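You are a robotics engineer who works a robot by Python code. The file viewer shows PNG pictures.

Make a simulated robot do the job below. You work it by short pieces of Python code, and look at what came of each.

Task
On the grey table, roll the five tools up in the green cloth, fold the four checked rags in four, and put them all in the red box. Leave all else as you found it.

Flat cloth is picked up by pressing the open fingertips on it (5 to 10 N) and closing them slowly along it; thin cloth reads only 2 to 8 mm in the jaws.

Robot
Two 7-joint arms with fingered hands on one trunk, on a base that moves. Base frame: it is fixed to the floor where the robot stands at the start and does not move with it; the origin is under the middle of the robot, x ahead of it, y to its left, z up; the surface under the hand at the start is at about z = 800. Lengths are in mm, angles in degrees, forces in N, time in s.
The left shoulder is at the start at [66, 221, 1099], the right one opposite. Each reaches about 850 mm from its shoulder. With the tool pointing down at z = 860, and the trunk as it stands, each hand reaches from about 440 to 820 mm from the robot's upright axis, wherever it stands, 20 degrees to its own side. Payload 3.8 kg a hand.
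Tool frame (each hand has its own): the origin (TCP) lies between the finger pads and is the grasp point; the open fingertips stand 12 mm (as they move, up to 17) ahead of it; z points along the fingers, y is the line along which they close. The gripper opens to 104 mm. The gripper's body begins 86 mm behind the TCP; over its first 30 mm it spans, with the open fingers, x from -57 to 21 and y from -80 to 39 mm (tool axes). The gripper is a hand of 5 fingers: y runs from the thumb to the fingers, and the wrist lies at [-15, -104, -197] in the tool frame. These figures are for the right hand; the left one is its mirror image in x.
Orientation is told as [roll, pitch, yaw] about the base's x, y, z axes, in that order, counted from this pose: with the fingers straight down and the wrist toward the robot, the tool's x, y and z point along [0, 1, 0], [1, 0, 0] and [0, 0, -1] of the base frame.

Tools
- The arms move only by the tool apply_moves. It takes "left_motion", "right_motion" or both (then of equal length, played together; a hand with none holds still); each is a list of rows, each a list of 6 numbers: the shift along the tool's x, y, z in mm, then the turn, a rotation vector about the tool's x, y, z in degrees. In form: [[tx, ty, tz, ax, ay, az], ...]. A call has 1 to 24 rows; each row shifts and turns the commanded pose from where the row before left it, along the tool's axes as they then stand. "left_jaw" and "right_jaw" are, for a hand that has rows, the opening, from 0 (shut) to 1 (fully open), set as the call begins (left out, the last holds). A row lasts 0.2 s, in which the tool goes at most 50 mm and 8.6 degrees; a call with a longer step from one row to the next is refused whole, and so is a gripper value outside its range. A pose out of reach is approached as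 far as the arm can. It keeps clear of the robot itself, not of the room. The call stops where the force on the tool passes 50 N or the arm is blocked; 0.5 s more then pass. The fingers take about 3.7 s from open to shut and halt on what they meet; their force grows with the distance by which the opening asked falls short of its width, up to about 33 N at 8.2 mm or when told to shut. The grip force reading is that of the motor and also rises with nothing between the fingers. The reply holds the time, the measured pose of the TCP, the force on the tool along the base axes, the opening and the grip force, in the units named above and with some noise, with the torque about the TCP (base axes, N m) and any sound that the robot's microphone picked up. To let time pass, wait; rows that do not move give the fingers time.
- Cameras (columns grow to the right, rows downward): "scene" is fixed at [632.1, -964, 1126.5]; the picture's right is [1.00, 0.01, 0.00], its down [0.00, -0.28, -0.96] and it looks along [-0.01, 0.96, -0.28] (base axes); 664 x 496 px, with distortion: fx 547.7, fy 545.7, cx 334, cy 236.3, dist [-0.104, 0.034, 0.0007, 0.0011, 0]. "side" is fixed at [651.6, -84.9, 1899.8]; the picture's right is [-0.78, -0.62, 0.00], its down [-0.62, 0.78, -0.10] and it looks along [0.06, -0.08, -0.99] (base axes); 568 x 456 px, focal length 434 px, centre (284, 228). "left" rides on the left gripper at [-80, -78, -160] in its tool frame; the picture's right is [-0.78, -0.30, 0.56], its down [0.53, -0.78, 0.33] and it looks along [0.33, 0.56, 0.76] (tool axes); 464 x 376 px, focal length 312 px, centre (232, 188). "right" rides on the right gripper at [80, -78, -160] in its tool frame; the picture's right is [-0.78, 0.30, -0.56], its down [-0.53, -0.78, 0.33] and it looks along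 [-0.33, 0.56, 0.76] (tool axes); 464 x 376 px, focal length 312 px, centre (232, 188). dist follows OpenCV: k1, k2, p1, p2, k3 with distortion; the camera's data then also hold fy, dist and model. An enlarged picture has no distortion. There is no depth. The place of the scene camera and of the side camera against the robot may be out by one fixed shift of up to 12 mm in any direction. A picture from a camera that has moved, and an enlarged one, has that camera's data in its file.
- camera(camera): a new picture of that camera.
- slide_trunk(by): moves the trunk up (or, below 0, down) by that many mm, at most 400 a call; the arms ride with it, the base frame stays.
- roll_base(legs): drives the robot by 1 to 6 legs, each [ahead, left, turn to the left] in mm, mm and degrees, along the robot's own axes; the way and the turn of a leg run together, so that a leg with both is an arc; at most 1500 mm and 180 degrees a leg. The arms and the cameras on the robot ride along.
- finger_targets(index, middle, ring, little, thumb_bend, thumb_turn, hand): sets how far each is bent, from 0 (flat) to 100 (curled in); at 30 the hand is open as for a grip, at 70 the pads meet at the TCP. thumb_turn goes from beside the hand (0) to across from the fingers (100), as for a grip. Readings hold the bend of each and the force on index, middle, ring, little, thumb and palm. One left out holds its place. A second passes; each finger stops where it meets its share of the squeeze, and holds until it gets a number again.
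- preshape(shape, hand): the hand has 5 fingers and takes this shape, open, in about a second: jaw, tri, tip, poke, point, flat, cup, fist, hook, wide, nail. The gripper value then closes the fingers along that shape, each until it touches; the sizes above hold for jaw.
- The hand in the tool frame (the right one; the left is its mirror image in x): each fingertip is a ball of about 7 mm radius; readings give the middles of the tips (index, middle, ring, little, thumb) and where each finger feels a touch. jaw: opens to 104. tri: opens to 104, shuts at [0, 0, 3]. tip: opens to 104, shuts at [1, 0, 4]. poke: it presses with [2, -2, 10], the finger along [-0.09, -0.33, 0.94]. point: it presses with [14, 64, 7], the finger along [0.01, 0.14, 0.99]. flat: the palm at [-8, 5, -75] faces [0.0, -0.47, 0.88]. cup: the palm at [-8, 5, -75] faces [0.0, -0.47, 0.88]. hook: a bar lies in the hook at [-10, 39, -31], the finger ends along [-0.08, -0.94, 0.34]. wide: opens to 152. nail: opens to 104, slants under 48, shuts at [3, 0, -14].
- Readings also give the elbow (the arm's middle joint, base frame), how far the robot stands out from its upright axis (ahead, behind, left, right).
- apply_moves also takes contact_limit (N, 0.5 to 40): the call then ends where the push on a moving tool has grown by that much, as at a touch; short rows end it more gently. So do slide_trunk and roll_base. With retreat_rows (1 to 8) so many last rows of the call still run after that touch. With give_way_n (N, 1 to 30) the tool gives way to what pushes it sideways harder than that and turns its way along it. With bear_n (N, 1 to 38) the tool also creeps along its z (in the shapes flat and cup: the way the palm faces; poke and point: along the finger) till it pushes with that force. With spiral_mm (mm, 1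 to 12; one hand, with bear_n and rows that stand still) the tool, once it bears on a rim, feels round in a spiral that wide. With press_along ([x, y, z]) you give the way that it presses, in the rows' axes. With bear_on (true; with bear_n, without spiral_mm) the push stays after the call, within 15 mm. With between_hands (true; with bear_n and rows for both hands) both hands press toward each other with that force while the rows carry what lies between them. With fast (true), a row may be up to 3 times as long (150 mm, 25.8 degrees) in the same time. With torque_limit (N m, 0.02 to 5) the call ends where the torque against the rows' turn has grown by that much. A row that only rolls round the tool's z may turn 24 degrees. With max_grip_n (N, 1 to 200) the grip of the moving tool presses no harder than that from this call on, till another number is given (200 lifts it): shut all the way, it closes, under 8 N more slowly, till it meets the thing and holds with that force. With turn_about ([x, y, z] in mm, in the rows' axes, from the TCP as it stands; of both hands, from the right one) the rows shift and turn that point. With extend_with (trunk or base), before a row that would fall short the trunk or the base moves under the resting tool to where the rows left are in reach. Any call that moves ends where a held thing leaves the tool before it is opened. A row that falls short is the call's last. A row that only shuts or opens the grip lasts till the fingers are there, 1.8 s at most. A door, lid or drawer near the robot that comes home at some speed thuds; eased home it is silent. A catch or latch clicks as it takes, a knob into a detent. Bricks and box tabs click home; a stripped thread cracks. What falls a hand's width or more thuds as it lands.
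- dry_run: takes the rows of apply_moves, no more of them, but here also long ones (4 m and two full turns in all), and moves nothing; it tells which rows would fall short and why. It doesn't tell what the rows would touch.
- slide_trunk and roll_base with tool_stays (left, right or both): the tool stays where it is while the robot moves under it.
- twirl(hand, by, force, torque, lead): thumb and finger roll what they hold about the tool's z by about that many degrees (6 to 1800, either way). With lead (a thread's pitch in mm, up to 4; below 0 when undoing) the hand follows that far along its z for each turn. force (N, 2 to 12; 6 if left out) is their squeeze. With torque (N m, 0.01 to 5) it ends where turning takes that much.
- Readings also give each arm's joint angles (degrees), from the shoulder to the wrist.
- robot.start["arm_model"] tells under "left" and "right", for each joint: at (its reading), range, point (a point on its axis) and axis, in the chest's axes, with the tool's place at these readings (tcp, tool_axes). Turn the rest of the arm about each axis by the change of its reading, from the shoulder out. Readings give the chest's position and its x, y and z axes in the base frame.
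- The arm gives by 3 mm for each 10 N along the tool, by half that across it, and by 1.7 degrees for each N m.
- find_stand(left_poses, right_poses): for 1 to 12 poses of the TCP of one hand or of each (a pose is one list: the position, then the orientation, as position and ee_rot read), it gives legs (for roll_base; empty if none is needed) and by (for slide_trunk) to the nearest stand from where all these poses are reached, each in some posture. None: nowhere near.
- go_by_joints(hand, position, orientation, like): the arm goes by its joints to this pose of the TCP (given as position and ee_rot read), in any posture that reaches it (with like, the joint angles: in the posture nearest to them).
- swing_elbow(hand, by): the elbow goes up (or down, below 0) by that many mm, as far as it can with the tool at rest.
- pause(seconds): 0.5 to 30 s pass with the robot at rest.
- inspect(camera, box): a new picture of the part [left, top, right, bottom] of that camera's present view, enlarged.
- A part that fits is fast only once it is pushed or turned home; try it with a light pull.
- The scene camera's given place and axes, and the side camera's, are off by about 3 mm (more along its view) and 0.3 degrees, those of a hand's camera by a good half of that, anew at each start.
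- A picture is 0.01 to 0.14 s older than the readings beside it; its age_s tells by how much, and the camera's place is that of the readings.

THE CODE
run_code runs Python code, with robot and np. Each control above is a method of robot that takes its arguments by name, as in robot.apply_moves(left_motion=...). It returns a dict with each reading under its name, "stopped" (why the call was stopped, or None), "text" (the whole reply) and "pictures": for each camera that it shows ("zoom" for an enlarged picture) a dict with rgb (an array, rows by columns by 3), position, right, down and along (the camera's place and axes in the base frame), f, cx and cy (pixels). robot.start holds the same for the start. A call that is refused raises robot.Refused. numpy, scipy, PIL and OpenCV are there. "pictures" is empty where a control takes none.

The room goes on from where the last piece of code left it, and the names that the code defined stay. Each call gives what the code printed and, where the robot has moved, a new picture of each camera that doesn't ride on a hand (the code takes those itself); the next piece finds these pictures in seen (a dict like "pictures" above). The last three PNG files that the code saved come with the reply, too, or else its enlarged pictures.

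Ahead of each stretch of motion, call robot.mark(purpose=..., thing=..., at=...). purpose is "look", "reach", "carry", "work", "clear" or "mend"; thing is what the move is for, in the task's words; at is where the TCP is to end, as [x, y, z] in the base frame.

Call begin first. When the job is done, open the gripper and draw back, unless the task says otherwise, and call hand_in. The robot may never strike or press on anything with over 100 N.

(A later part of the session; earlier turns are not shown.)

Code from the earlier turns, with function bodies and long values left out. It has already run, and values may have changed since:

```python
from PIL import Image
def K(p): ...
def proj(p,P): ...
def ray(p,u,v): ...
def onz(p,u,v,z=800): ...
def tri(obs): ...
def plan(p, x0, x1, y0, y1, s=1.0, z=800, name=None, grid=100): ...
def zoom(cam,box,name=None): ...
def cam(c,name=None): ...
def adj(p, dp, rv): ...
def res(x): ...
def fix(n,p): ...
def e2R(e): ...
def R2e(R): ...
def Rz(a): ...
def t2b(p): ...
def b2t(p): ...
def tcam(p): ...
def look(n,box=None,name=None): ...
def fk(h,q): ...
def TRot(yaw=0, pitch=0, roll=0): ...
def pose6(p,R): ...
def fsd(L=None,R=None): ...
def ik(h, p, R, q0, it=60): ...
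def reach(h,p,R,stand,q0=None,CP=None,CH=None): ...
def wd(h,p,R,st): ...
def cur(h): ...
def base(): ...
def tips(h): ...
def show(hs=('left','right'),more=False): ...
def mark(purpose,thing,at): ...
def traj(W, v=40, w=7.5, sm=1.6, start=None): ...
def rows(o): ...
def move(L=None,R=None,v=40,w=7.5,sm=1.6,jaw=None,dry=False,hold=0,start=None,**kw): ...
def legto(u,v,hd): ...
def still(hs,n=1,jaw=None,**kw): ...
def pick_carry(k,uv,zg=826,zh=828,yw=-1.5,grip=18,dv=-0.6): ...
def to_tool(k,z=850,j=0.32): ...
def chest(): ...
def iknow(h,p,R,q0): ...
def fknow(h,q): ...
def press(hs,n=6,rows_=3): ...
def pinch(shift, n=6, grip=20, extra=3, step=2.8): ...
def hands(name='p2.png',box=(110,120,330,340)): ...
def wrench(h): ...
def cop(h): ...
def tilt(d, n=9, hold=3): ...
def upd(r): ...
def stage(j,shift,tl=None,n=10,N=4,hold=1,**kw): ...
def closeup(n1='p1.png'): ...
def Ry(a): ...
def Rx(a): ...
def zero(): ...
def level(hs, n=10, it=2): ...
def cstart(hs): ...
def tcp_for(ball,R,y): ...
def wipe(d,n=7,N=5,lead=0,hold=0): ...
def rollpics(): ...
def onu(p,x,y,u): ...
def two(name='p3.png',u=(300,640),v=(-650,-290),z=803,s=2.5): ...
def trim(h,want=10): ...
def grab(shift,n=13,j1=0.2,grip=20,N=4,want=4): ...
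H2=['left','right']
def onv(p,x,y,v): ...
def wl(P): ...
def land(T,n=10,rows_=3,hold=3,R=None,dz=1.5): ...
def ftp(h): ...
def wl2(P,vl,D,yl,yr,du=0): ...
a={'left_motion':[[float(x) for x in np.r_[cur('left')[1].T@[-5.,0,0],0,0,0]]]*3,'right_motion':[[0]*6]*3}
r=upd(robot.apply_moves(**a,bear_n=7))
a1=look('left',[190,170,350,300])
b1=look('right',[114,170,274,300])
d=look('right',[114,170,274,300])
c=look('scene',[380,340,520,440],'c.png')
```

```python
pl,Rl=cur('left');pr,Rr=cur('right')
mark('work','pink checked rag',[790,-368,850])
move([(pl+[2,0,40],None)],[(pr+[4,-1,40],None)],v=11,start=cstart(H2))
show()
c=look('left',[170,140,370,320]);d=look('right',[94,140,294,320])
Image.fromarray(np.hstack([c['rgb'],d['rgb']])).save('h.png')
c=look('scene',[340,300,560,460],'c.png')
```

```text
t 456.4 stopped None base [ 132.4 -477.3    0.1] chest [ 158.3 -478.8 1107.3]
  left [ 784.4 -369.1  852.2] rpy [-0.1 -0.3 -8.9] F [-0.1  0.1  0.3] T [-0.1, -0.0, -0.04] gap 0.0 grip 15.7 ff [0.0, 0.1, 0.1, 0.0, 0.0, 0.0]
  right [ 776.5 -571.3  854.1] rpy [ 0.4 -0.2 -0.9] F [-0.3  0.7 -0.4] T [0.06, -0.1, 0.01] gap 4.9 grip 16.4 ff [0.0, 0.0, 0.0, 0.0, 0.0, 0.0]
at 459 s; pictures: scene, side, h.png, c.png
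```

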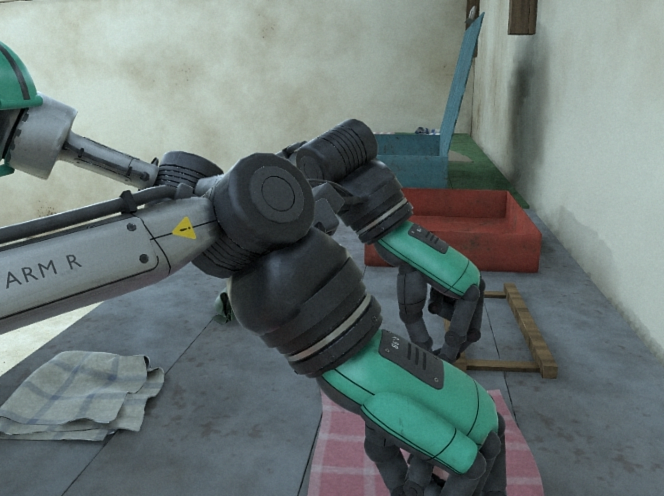

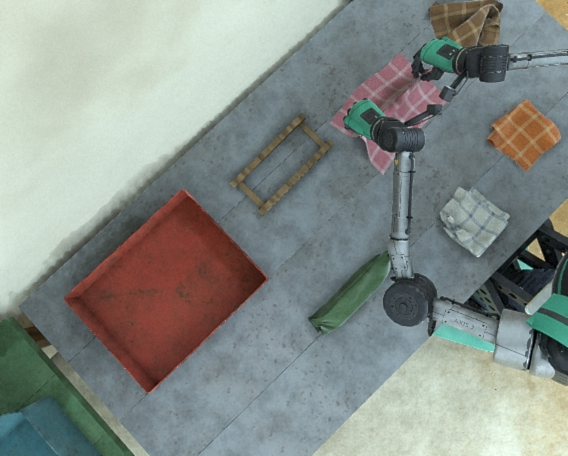

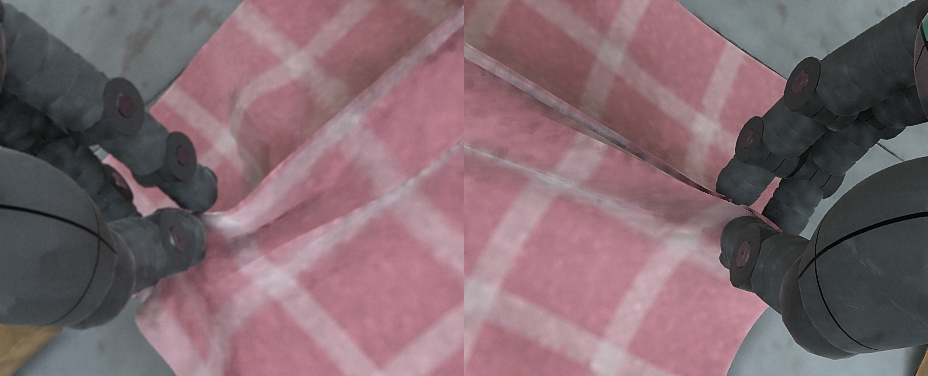

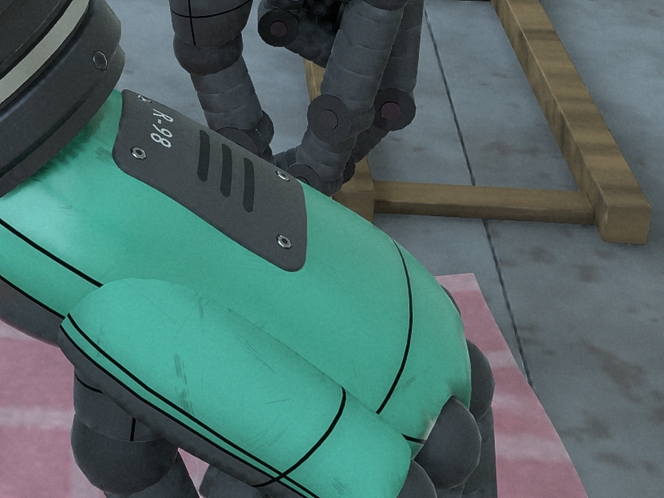

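```python
D=202.8
WL=[([800,-369,930],TRot(-7,0)),([812,-369,962],TRot(-5,3))]; WR=[([796,-369-D,933],TRot(2,0)),([812,-369-D,965],TRot(5,3))]
a2,b2=wl2([(800,928,8),(686,846,28),(642,819,36)],-369,D,-5,5)
a3,b3=wl2([(606,829,32)],-369,D,-5,5)
t=move(WL+a2+a3,WR+b2+b3,v=24,dry=True)
if 'every row' in t:
    mark('work','pink checked rag',a2[-1][0])
    move(WL,WR,v=20,sm=2,hold=1)
    show()
    c=look('scene',[300,200,600,496],'c.png')
    move(a2,b2,v=[20,22,14],sm=2)
    show()
    p=look('side',[335,50,470,205]); plan(p,580,840,-640,-300,2.5,z=805,name='a.png',grid=20)
    c=look('scene',[220,330,500,496],'c0.png')
```

```text
18 rows: ['every row is in reach']
t 460.8 stopped None base [ 132.4 -477.3    0.1] chest [ 158.4 -478.9 1107.2]
  left [ 811.8 -368.6  961.5] rpy [ 0.3 -3.  -5. ] F [-0.5  0.   0.3] T [-0.09, -0.05, -0.03] gap 0.0 grip 15.7 ff [0.0, 0.0, 0.0, 0.0, 0.0, 0.0]
  right [ 811.9 -572.   965.1] rpy [ 0.1 -2.9  5.2] F [-1.1  0.6 -0.5] T [0.02, -0.15, -0.03] gap 4.5 grip 16.1 ff [0.0, 0.0, 0.0, 0.0, 0.1, 0.0]
t 464.4 stopped None base [ 132.4 -477.4    0.1] chest [ 158.  -479.  1107.5]
  left [ 641.4 -369.9  820. ] rpy [  3.3 -35.8  -6.1] F [-1.   1.   2.5] T [-0.11, 0.04, -0.16] gap 0.0 grip 15.9 ff [0.0, 0.1, 0.0, 0.1, 0.0, 0.0]
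  right [ 641.9 -570.9  822.4] rpy [ -3.6 -36.    5.9] F [-0.6  0.8  0.2] T [-0.01, -0.0, -0.05] gap 4.3 grip 16.1 ff [0.1, 0.0, 0.0, 0.1, 0.1, 0.1]
at 465 s; pictures: scene, side, c.png, a.png, c0.png
```

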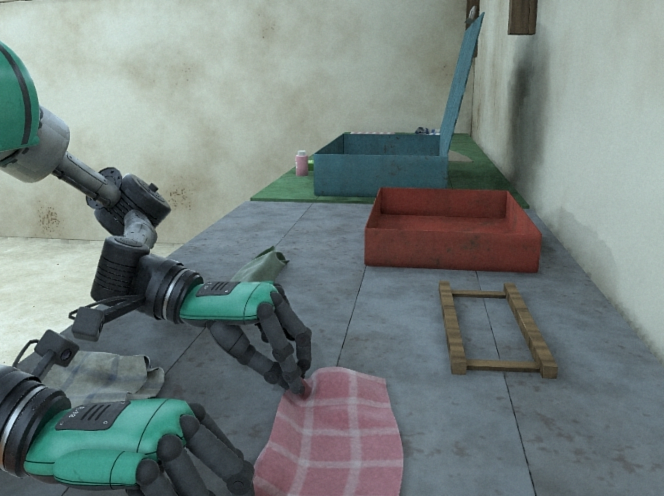

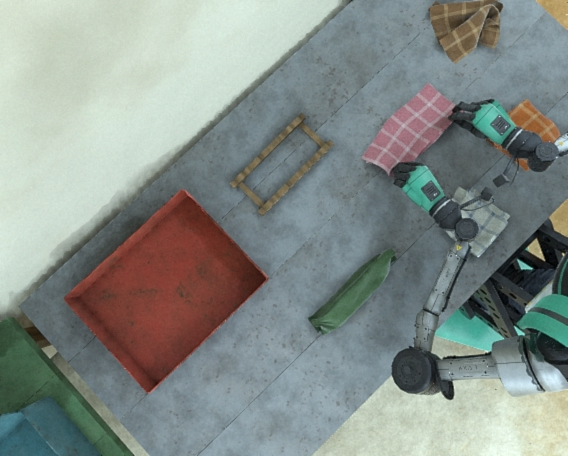

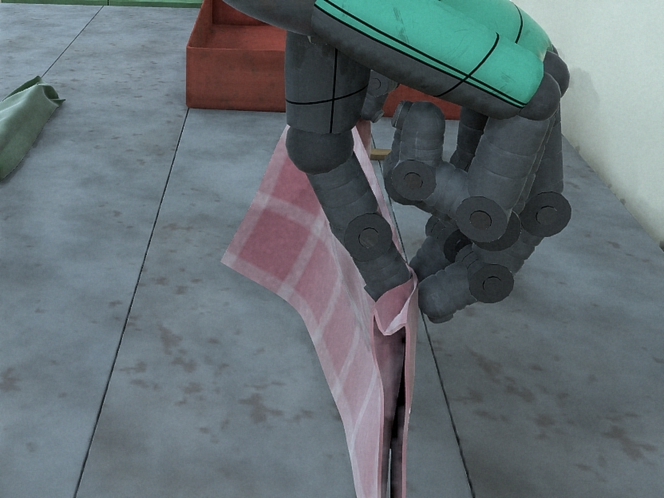

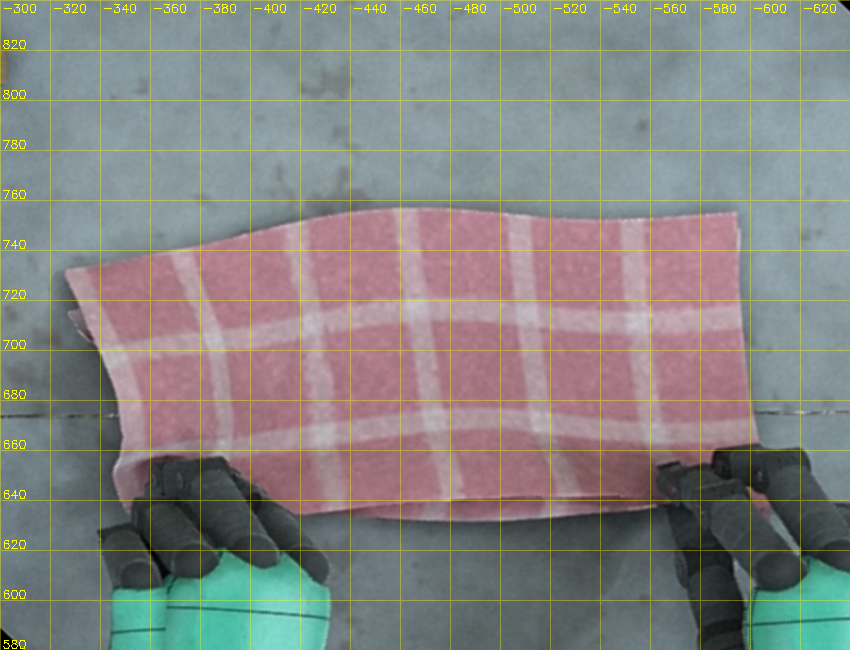

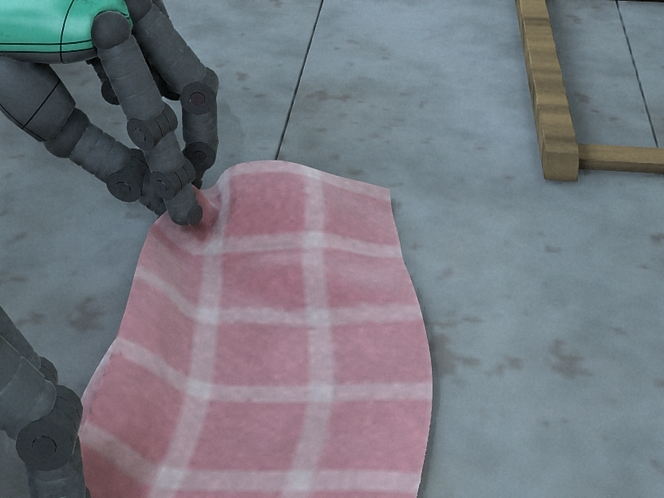

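```python
a=look('side',[355,140,405,190]); plan(a,600,760,-420,-290,5,z=812,name='a.png',grid=20)
Lp=look('left',[130,120,400,330]);Rp=look('right',[0,60,330,330])
Image.fromarray(np.hstack([Lp['rgb'],Rp['rgb']])).resize((1856,752),Image.LANCZOS).save('h.png')
c=look('scene',[270,345,410,440],'c0.png')
```

```text
at 465 s; pictures: a.png, h.png, c0.png
```

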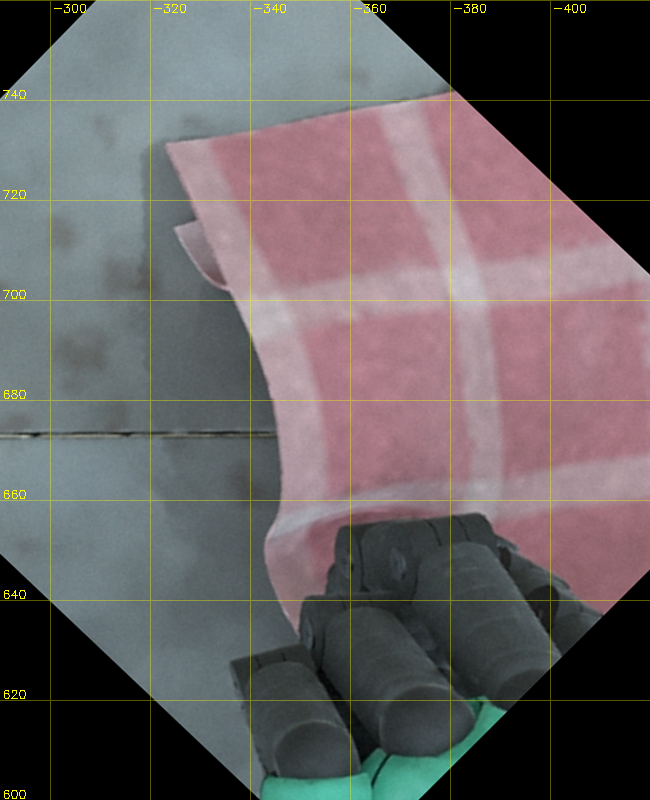

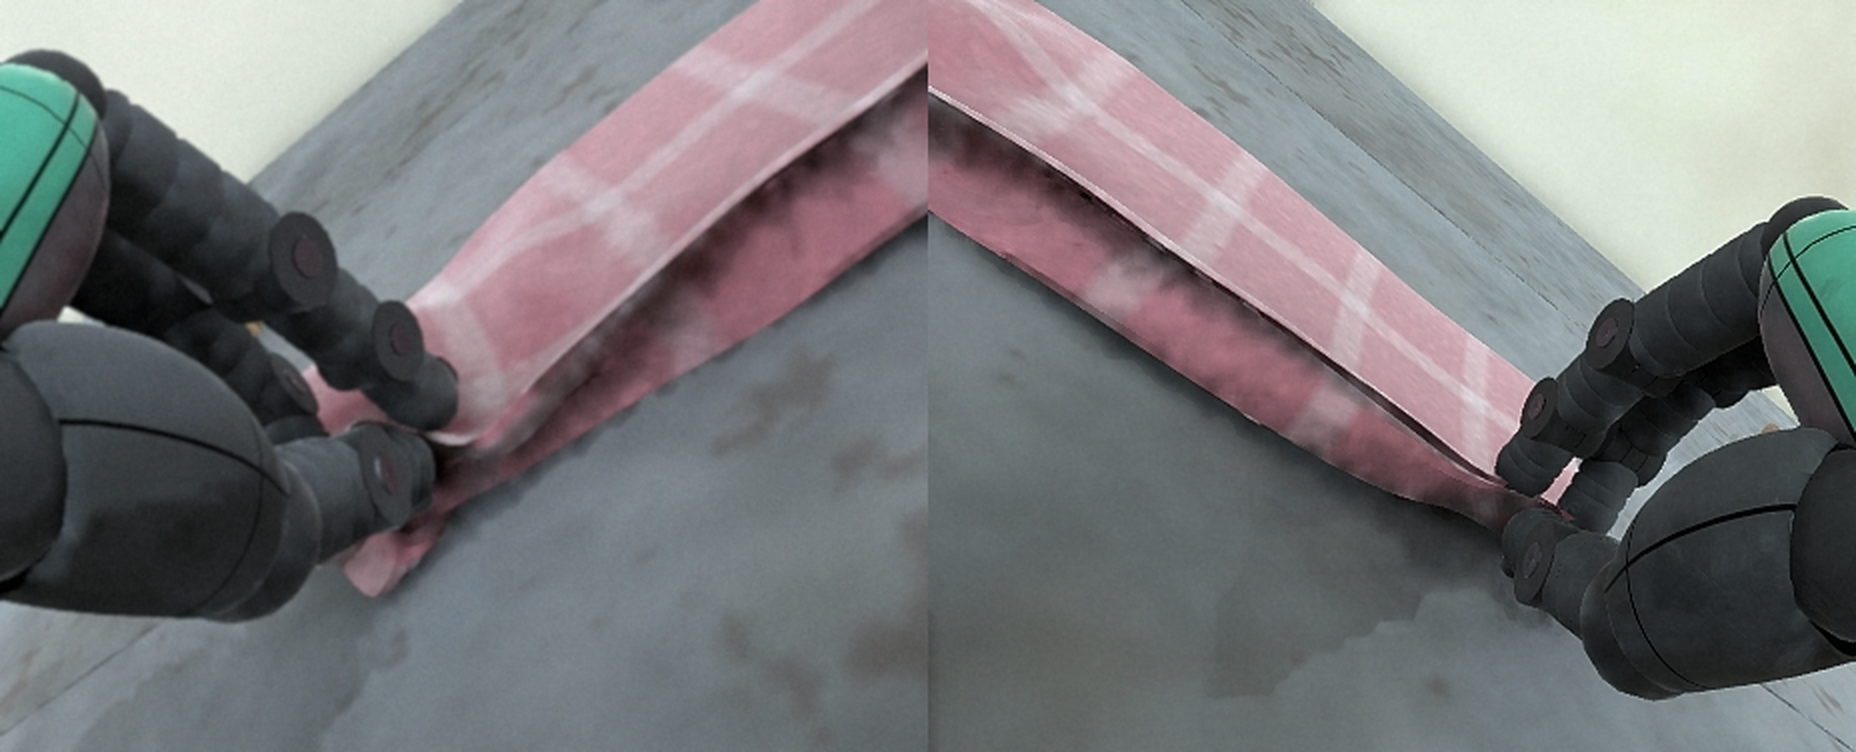

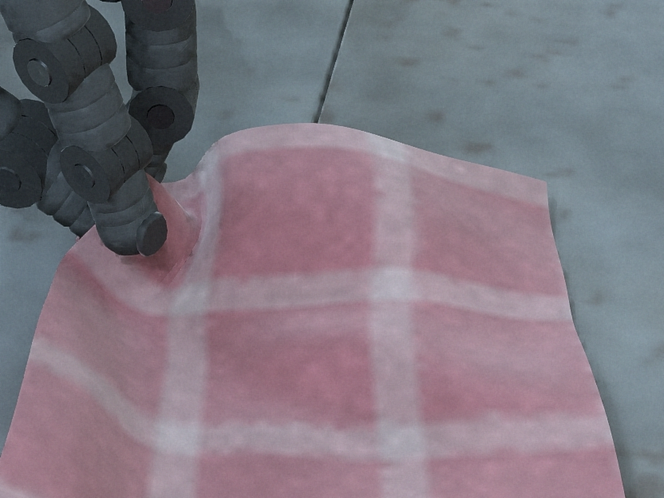

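```python
mark('clear','pink checked rag',[608,-370,830])
pl,Rl=cur('left');pr,Rr=cur('right')
move([(pl+[-4,0,7],None),(pl+[-34,0,9],Ry(-32)@TRot(-5,0))],[(pr+[-4,0,7],None),(pr+[-34,0,9],Ry(-32)@TRot(5,0))],v=[3,10],sm=1,jaw=0.3)
show()
p=look('side',[335,50,470,205]); plan(p,580,840,-640,-300,2.5,z=805,name='a.png',grid=20)
c=look('scene',[220,330,500,496],'c0.png')
Lp=look('left',[130,120,400,330]);Rp=look('right',[0,60,330,330])
Image.fromarray(np.hstack([Lp['rgb'],Rp['rgb']])).resize((1856,752),Image.LANCZOS).save('h.png')
```

```text
t 466.3 stopped None base [ 132.4 -477.3    0.1] chest [ 158.1 -478.6 1108.1]
  left [ 607.5 -368.9  828.7] rpy [  3.4 -31.9  -6.1] F [-1.1  1.3  1. ] T [-0.09, 0.04, -0.11] gap 32.8 grip 0.0 ff [0.1, 0.1, 0.1, 0.0, 0.0, 0.0]
  right [ 608.1 -571.2  831.6] rpy [ -3.2 -31.9   5.9] F [-0.3  0.6 -0.1] T [-0.03, -0.01, -0.08] gap 31.7 grip 0.1 ff [0.1, 0.1, 0.0, 0.0, 0.0, 0.0]
at 466 s; pictures: scene, side, a.png, c0.png, h.png
```

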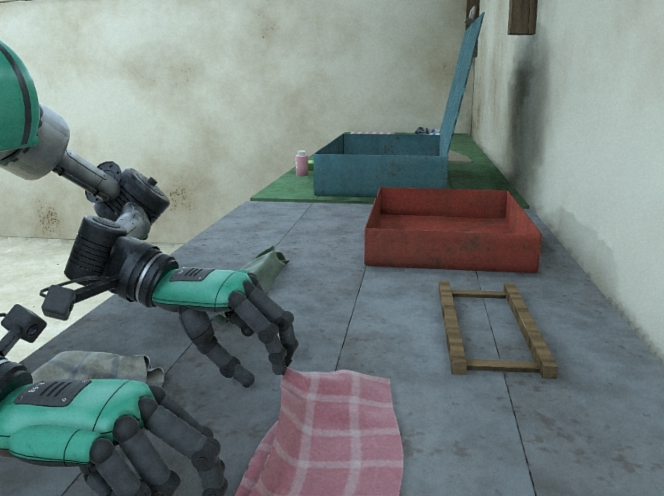

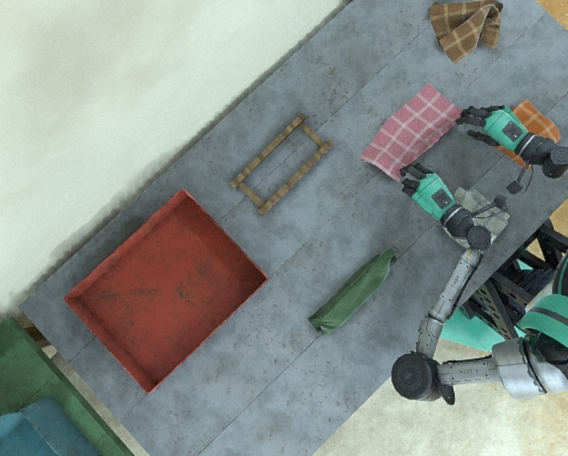

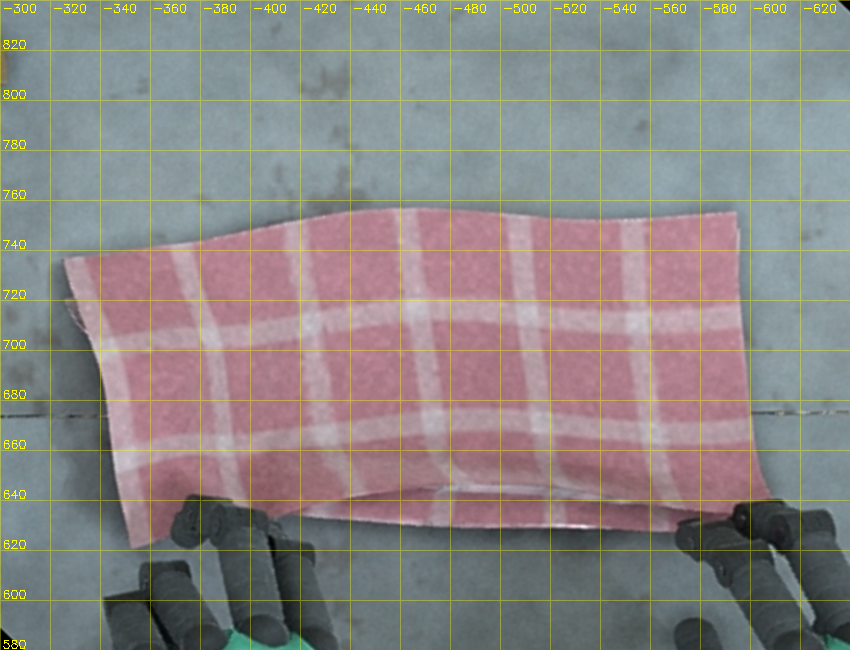

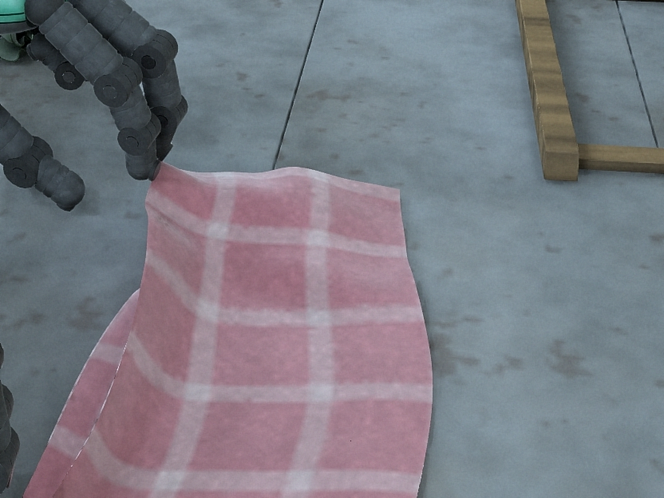

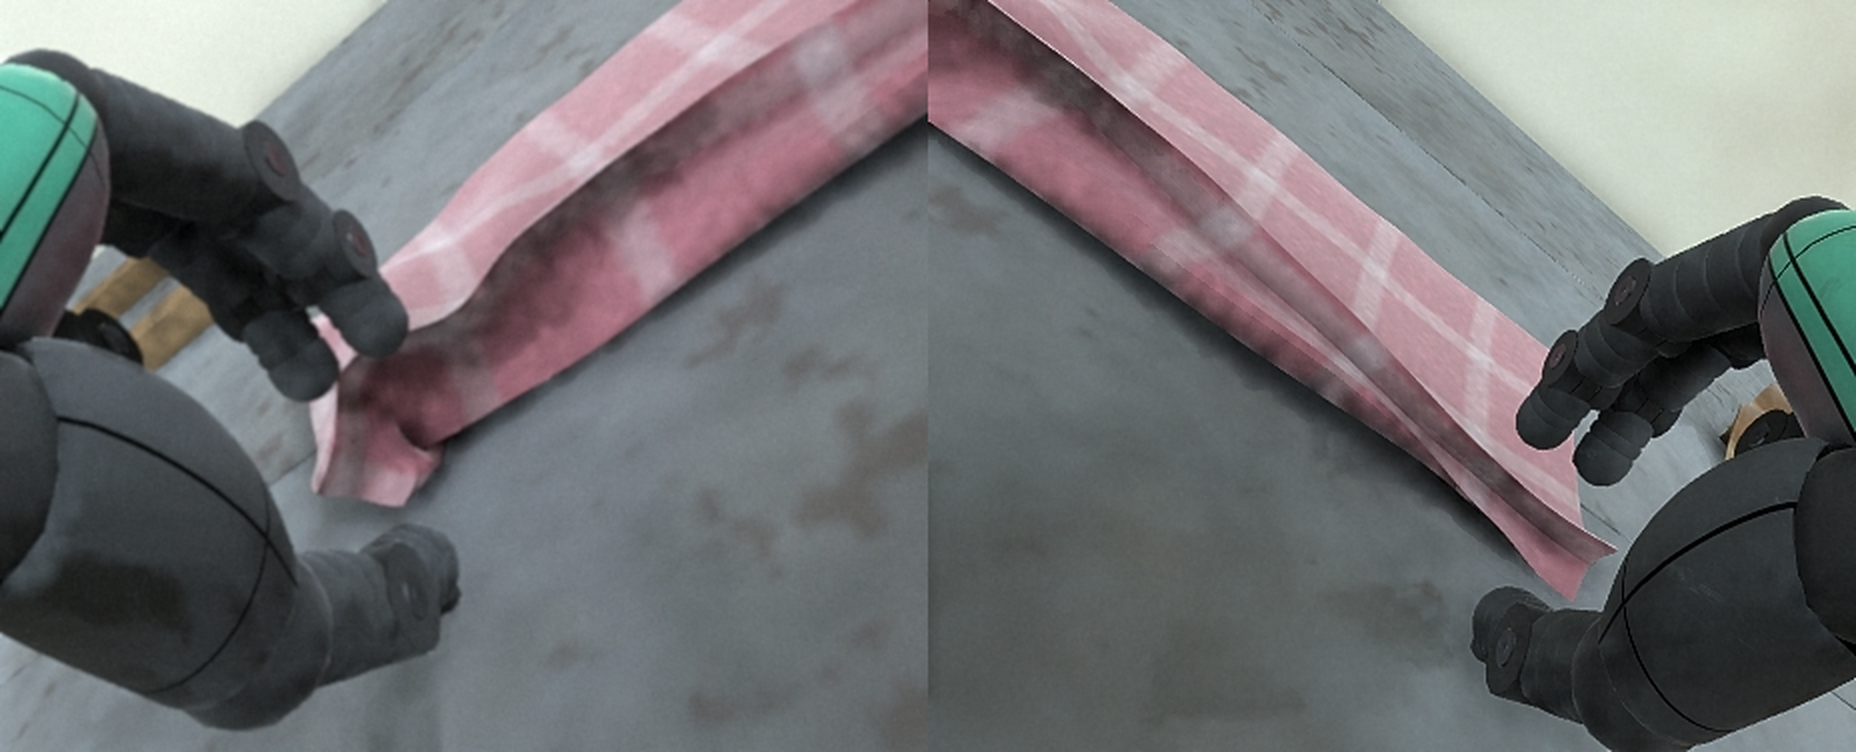

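```python
pl,Rl=cur('left');pr,Rr=cur('right')
RL=TRot(-87,-0.4)
WL=[(pl+[-4,0,50],TRot(-14,20)),([690,-455,868],RL),([693,-462,836],RL)]
WR=[(pr+[-4,-5,50],TRot(5,20)),([690,-735,935],TRot(5,0)),([695,-742,935],TRot(5,0))]
t=move(WL,WR,v=[18,30,14],dry=True)
if 'every row' in t:
    mark('reach','pink checked rag',WL[-1][0])
    move(WL,WR,v=[18,30,14],jaw=0.4)
zero();show()
Lp=look('left',None,'h.png'); plan(Lp,600,800,-620,-320,2.6,z=804,name='p3.png',grid=20)
Rp=look('right',[100,20,400,260],'b.png')
```

```text
17 rows: ['every row is in reach']
t 470.3 stopped None base [ 132.4 -477.4    0.1] chest [ 158.6 -479.  1107. ]
  left [ 693.8 -462.8  835.6] rpy [ -0.3   0.1 -87. ] F [-0.3  0.6  0.8] T [-0.03, -0.06, 0.03] gap 41.0 grip 0.0 ff [0.0, 0.1, 0.0, 0.1, 0.1, 0.0]
  right [ 695.4 -741.5  935.3] rpy [-0.1  0.2  5.3] F [-0.4 -0.1 -0.4] T [0.02, -0.06, -0.01] gap 40.3 grip 0.0 ff [0.1, 0.1, 0.1, 0.1, 0.0, 0.0]
at 470 s; pictures: scene, side, h.png, p3.png, b.png
```

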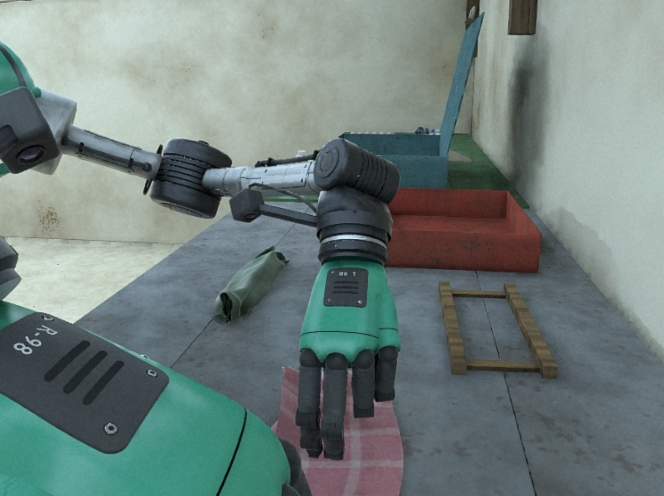

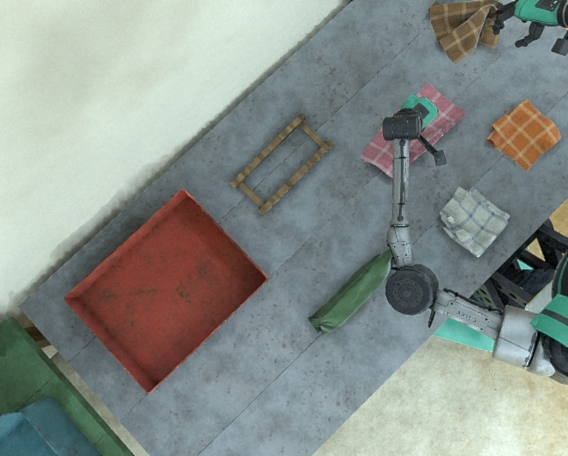

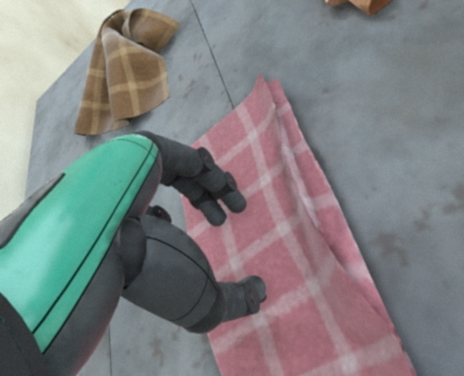

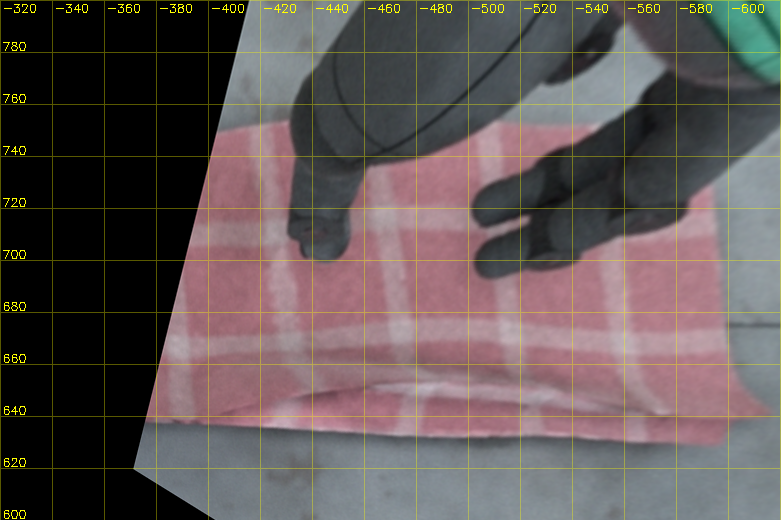

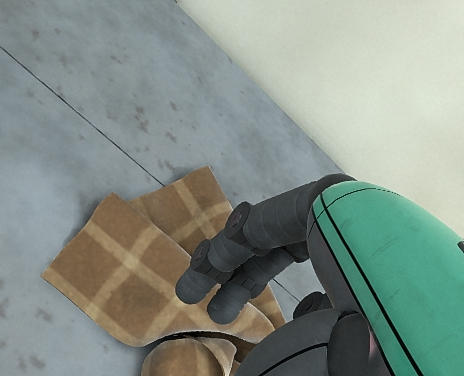

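```python
h='left'
land({h:[692,-465]},n=8,rows_=2,dz=2)
a=look('left',[150,100,400,330])
mark('work','pink checked rag',[692,-445,812])
d={h:trim(h,6)}
stage(0.2,{h:[-0.8,15,0]},d,n=8,N=4,hold=0)
b=look('left',[150,100,400,330])
Image.fromarray(np.hstack([a['rgb'],b['rgb']])).save('h.png')
c=look('scene',[240,340,440,496],'c0.png')
```

```text
t 471.8 stopped None base [ 132.4 -477.3    0.1] chest [ 157.4 -478.5 1107.1]
  left [ 691.3 -465.1  811.4] rpy [ -0.1  -0.1 -86.9] F [-1.1  2.  10.3] T [0.15, -0.04, 0.04] gap 39.3 grip 0.0 ff [0.0, 0.0, 0.0, 0.1, 0.0, 0.0]
left (np.float64(9.5), array([ -1., -19.])) [[683.5, -492.1, 807.5], [701.7, -491.6, 808.0], [689.7, -436.3, 808.5]]
  press left 9.5 [ -1. -19.] z 811.4 ff [0.0, 0.0, 0.0, 0.1, 0.0, 0.0] trim -0.4
t 473.3 stopped None base [ 132.4 -477.4    0.1] chest [ 157.8 -479.  1107.1]
  left [ 690.3 -452.1  810.3] rpy [  0.    0.2 -87. ] F [ 0.3 -1.4  7.4] T [-0.1, -0.0, 0.05] gap 15.2 grip 5.1 ff [0.0, 0.0, 0.0, 0.0, 0.1, 0.1]
left (np.float64(6.6), array([-8., 10.])) None [[-8.6, 11.5, 3.1], [9.4, 12.0, 1.9], [-0.8, -4.8, -1.4]]
at 474 s; pictures: scene, side, h.png, c0.png
```

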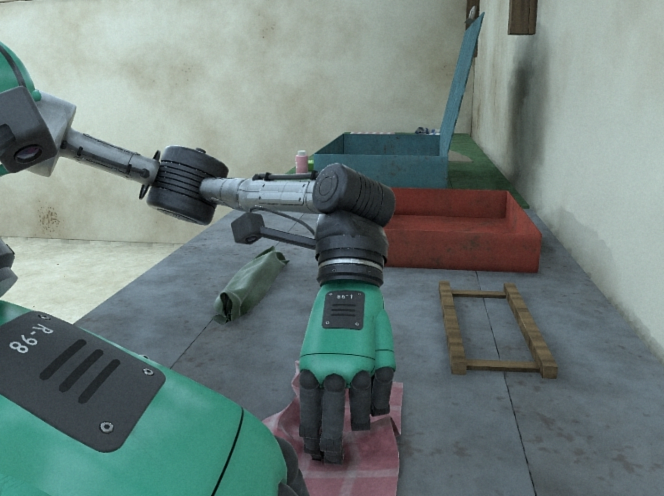

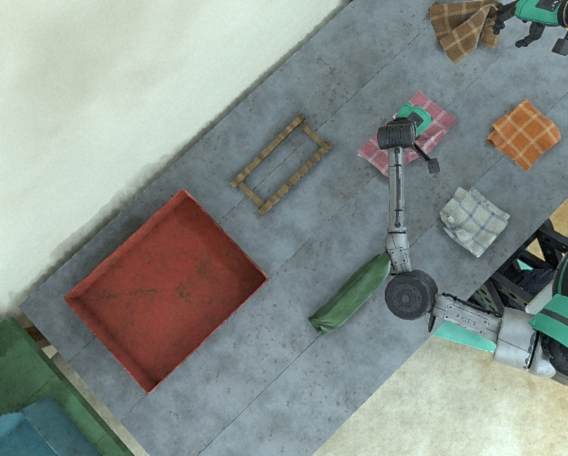

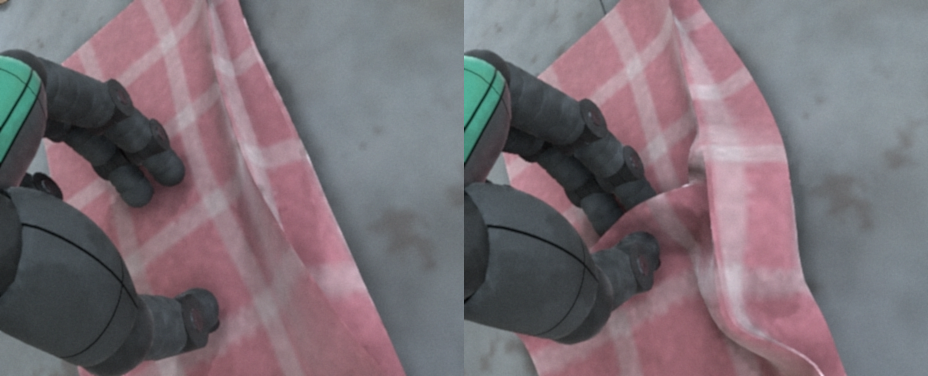

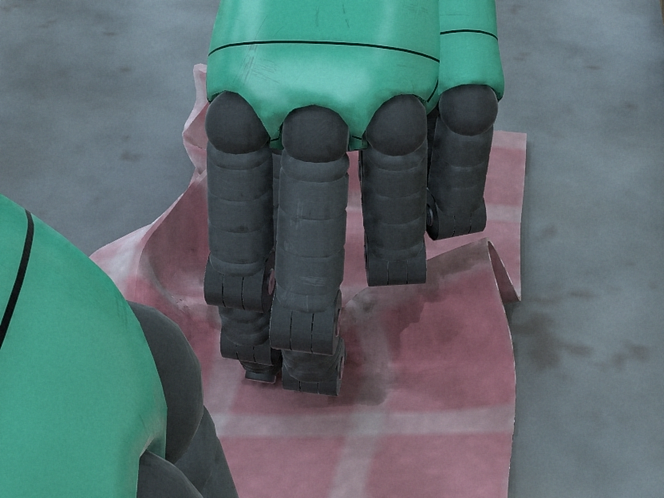

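```python
h='left'
stage(0,{h:[0,3,0]},n=6,N=2,hold=2,max_grip_n=16)
pl,Rl=cur(h)
mark('work','pink checked rag',[685,-440,900])
move([(pl+[0,0,40],None),(pl+[-4,8,85],None)],v=[12,16],start=cstart([h]))
show()
c=look('scene',[220,300,460,496],'c0.png')
Lp=look('left',[120,60,440,340],'h.png')
p=look('side',[335,50,470,205],'a.png')
```

```text
t 474.9 stopped None base [ 132.3 -477.3    0.1] chest [ 157.7 -478.8 1107.1]
  left [ 690.2 -447.7  810.7] rpy [ -0.1   0.3 -87. ] F [-1.1 -0.7  5.8] T [-0.03, -0.02, 0.04] gap 7.9 grip 15.5 ff [0.0, 0.0, 0.0, 0.1, 0.0, 0.1]
left (np.float64(5.0), array([-6., -1.])) None [[-7.6, 10.1, 3.0], [8.2, 8.1, 1.7], [-0.7, -6.2, 0.6]]
t 477.0 stopped None base [ 132.4 -477.4    0.1] chest [ 158.5 -478.8 1107. ]
  left [ 686.4 -439.4  896.7] rpy [ -0.1   0.5 -86.9] F [-0.2  1.   0.5] T [-0.09, -0.05, 0.03] gap 3.2 grip 15.9 ff [0.1, 0.0, 0.0, 0.0, 0.1, 0.0]
  right [ 695.4 -741.6  935.2] rpy [-0.1  0.2  5.3] F [-0.9 -0.  -0.7] T [0.02, -0.17, -0.01] gap 40.3 grip 0.0 ff [0.0, 0.0, 0.1, 0.0, 0.0, 0.0]
at 477 s; pictures: scene, side, c0.png, h.png, a.png
```

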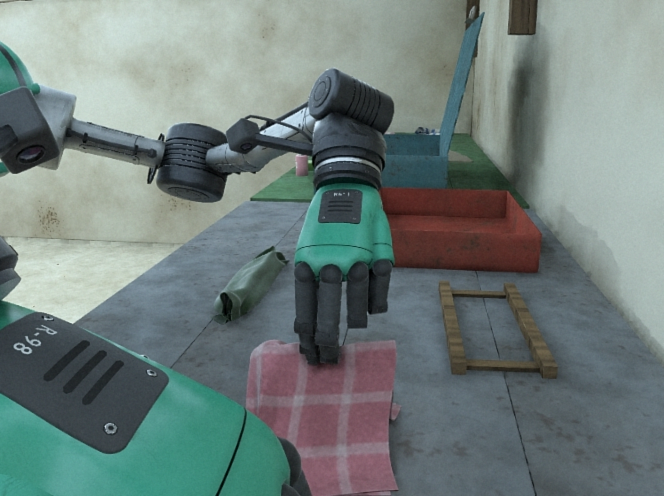

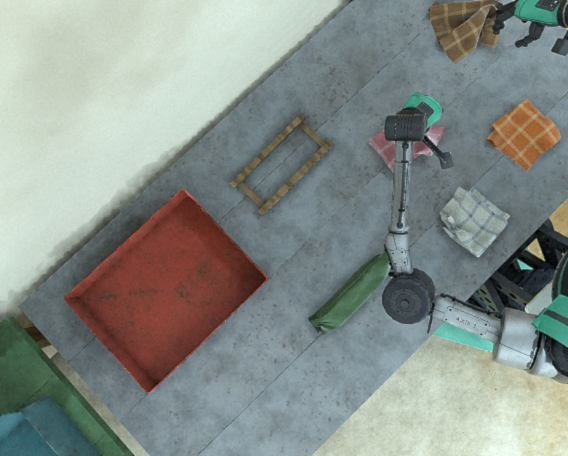

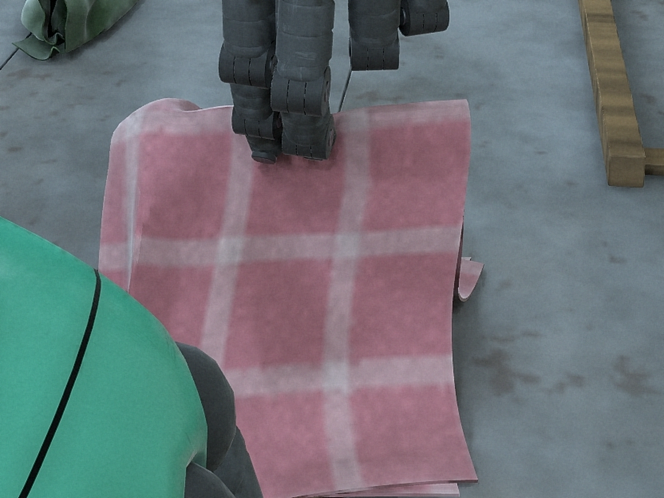

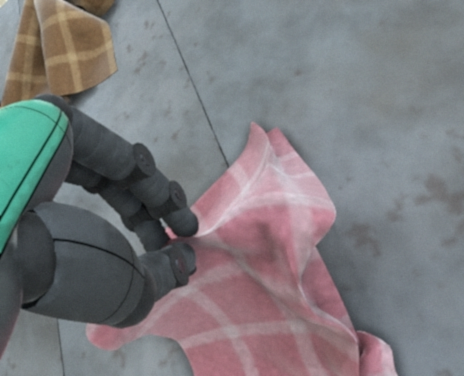

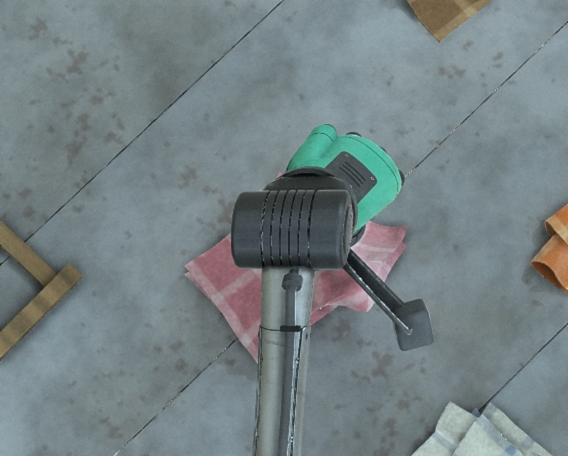

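```python
WL=[([675,-425,950],TRot(-76,0)),([578,-310,962],TRot(0,0))]
a2=[([592,-310,936],TRot(0,-4)),([698,-310,848],TRot(0,-14)),([741,-310,819],TRot(0,-18))]
t=move(WL+a2+[([766,-310,826],None)],dry=True,v=22,w=6.5)
if 'every row' in t:
    mark('work','pink checked rag',a2[-1][0])
    move(WL,v=22,w=6.5,sm=2.2,hold=1)
show()
c=look('scene',[140,200,340,420],'c0.png')
Lp=look('left',[120,100,440,376],'h.png')
```

```text
27 rows: ['every row is in reach']
t 481.1 stopped None base [ 132.4 -477.3    0.1] chest [ 158.3 -478.9 1108. ]
  left [ 578.2 -310.2  962.1] rpy [ 0.1  0.1 -0.3] F [0.1 0.3 0.2] T [-0.04, 0.01, -0.03] gap 3.1 grip 16.3 ff [0.1, 0.0, 0.0, 0.0, 0.0, 0.0]
  right [ 695.7 -741.7  935.2] rpy [-0.1  0.2  5.3] F [-0.8  0.1 -0.7] T [0.01, -0.15, -0.03] gap 40.3 grip 0.1 ff [0.1, 0.1, 0.0, 0.1, 0.0, 0.0]
at 482 s; pictures: scene, side, c0.png, h.png
```

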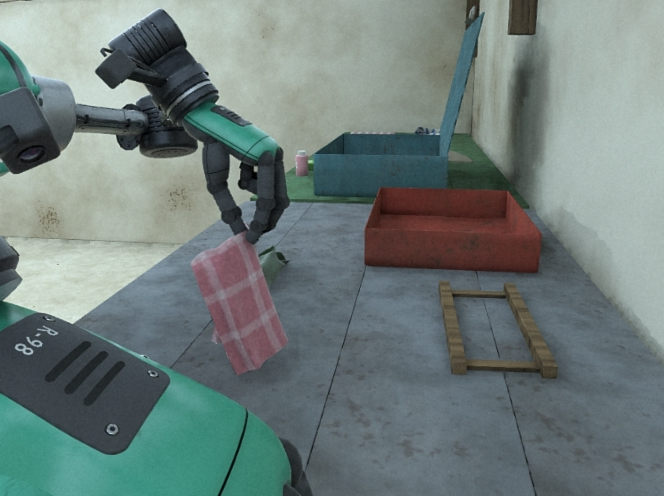

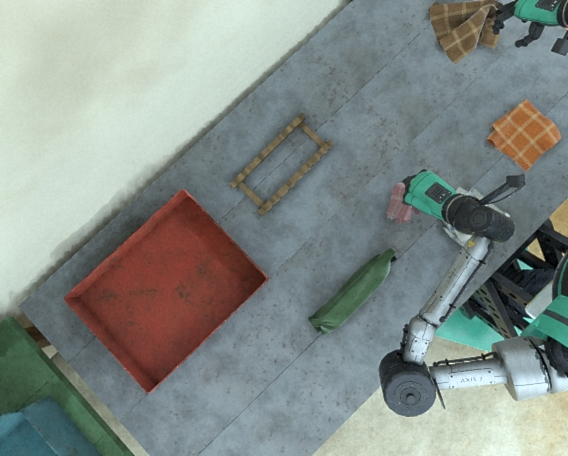

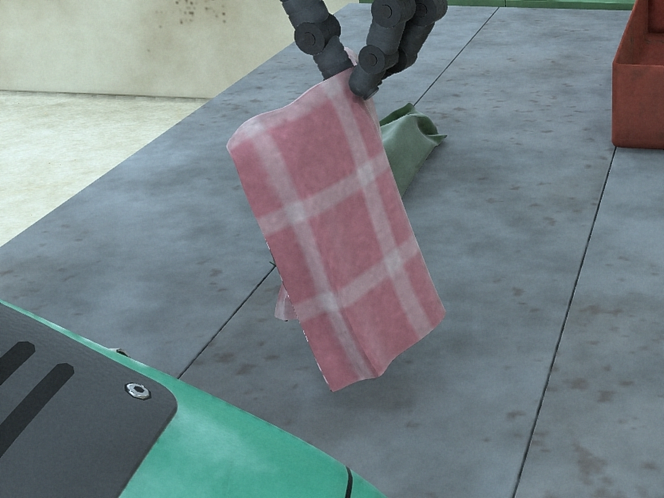

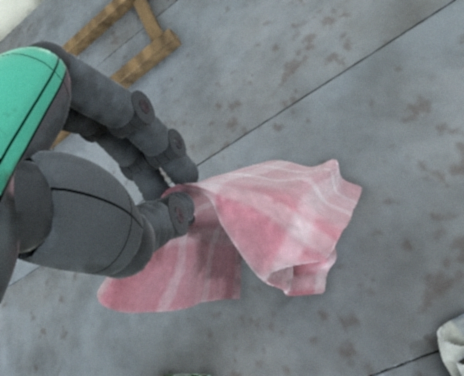

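```python
move(a2,v=[18,20,14],sm=2)
show()
c=look('scene',[230,310,450,440],'c0.png')
Lp=look('left',[120,100,440,376],'h.png')
p=look('side',[330,120,430,220]); plan(p,580,800,-420,-200,3.5,z=808,name='a.png',grid=20)
```

```text
t 485.3 stopped None base [ 132.3 -477.3    0.1] chest [ 158.4 -479.  1107.6]
  left [ 741.5 -309.3  818.6] rpy [ 0.2 17.9  0.1] F [-0.3  0.6  0.7] T [-0.1, 0.01, -0.02] gap 3.0 grip 15.9 ff [0.0, 0.1, 0.0, 0.1, 0.0, 0.0]
  right [ 695.7 -741.8  935.1] rpy [-0.1  0.2  5.3] F [-1.   0.1 -0.8] T [0.01, -0.17, -0.03] gap 40.3 grip 0.0 ff [0.0, 0.0, 0.0, 0.0, 0.0, 0.1]
at 486 s; pictures: scene, side, c0.png, h.png, a.png
```

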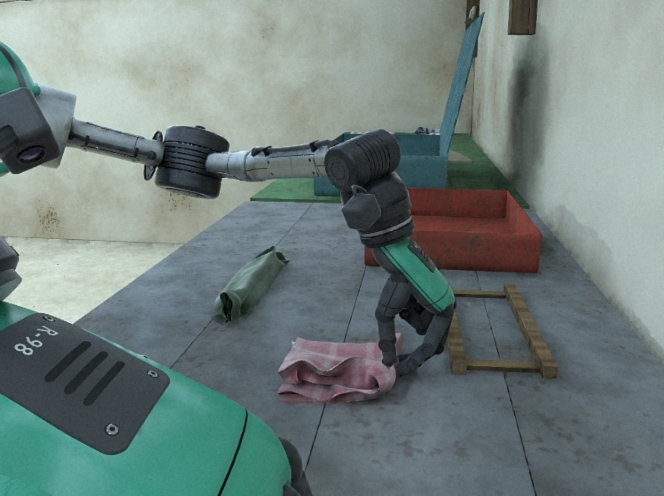

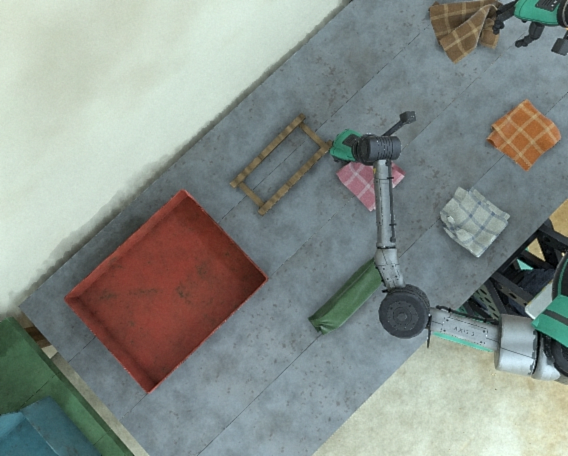

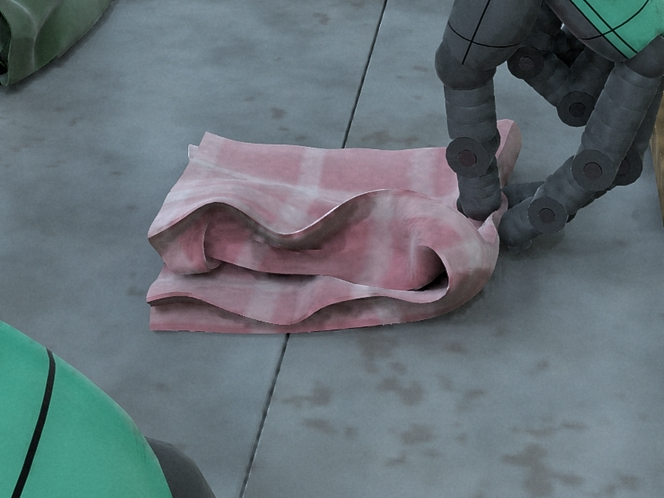

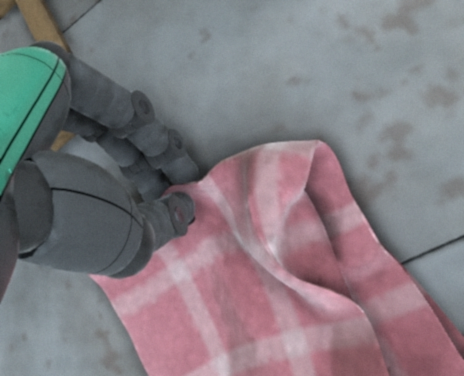

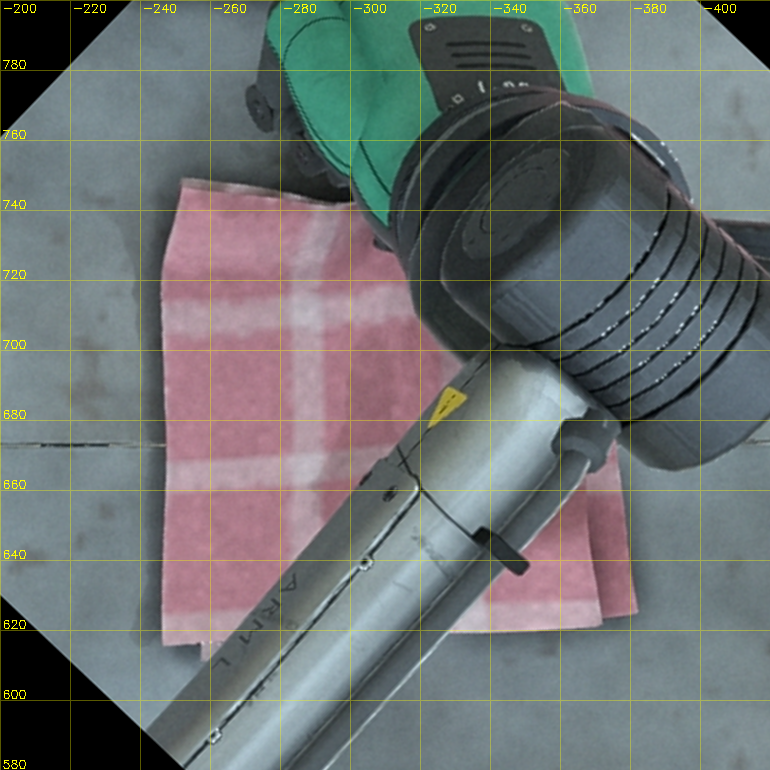

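```python
pl,Rl=cur('left')
mark('clear','pink checked rag',[690,-430,930])
move([(pl+[3,0,4],None),(pl+[20,0,9],None)],v=[3,8],sm=1,jaw=0.26)
move([(pl+[22,0,55],TRot(-2,-12)),([690,-430,930],TRot(-20,0))],v=[16,30],jaw=0.42)
show()
p=look('side',[330,120,430,220]); plan(p,580,800,-420,-200,3,z=808,name='a.png',grid=20)
c=look('scene',[230,310,450,440],'c0.png')
Lp=look('left',None,'h.png')
```

```text
t 489.6 stopped None base [ 132.3 -477.4    0.1] chest [ 158.2 -479.  1107.2]
  left [ 690.4 -430.3  930.5] rpy [ -0.3   0.1 -19.9] F [-0.4  0.6  0.7] T [-0.07, -0.01, -0.02] gap 43.6 grip 0.2 ff [0.0, 0.0, 0.0, 0.1, 0.0, 0.0]
  right [ 695.6 -741.9  935.1] rpy [-0.1  0.2  5.3] F [-0.8  0.1 -0.5] T [-0.0, -0.12, -0.03] gap 40.3 grip 0.2 ff [0.0, 0.0, 0.0, 0.0, 0.0, 0.0]
at 490 s; pictures: scene, side, a.png, c0.png, h.png
```

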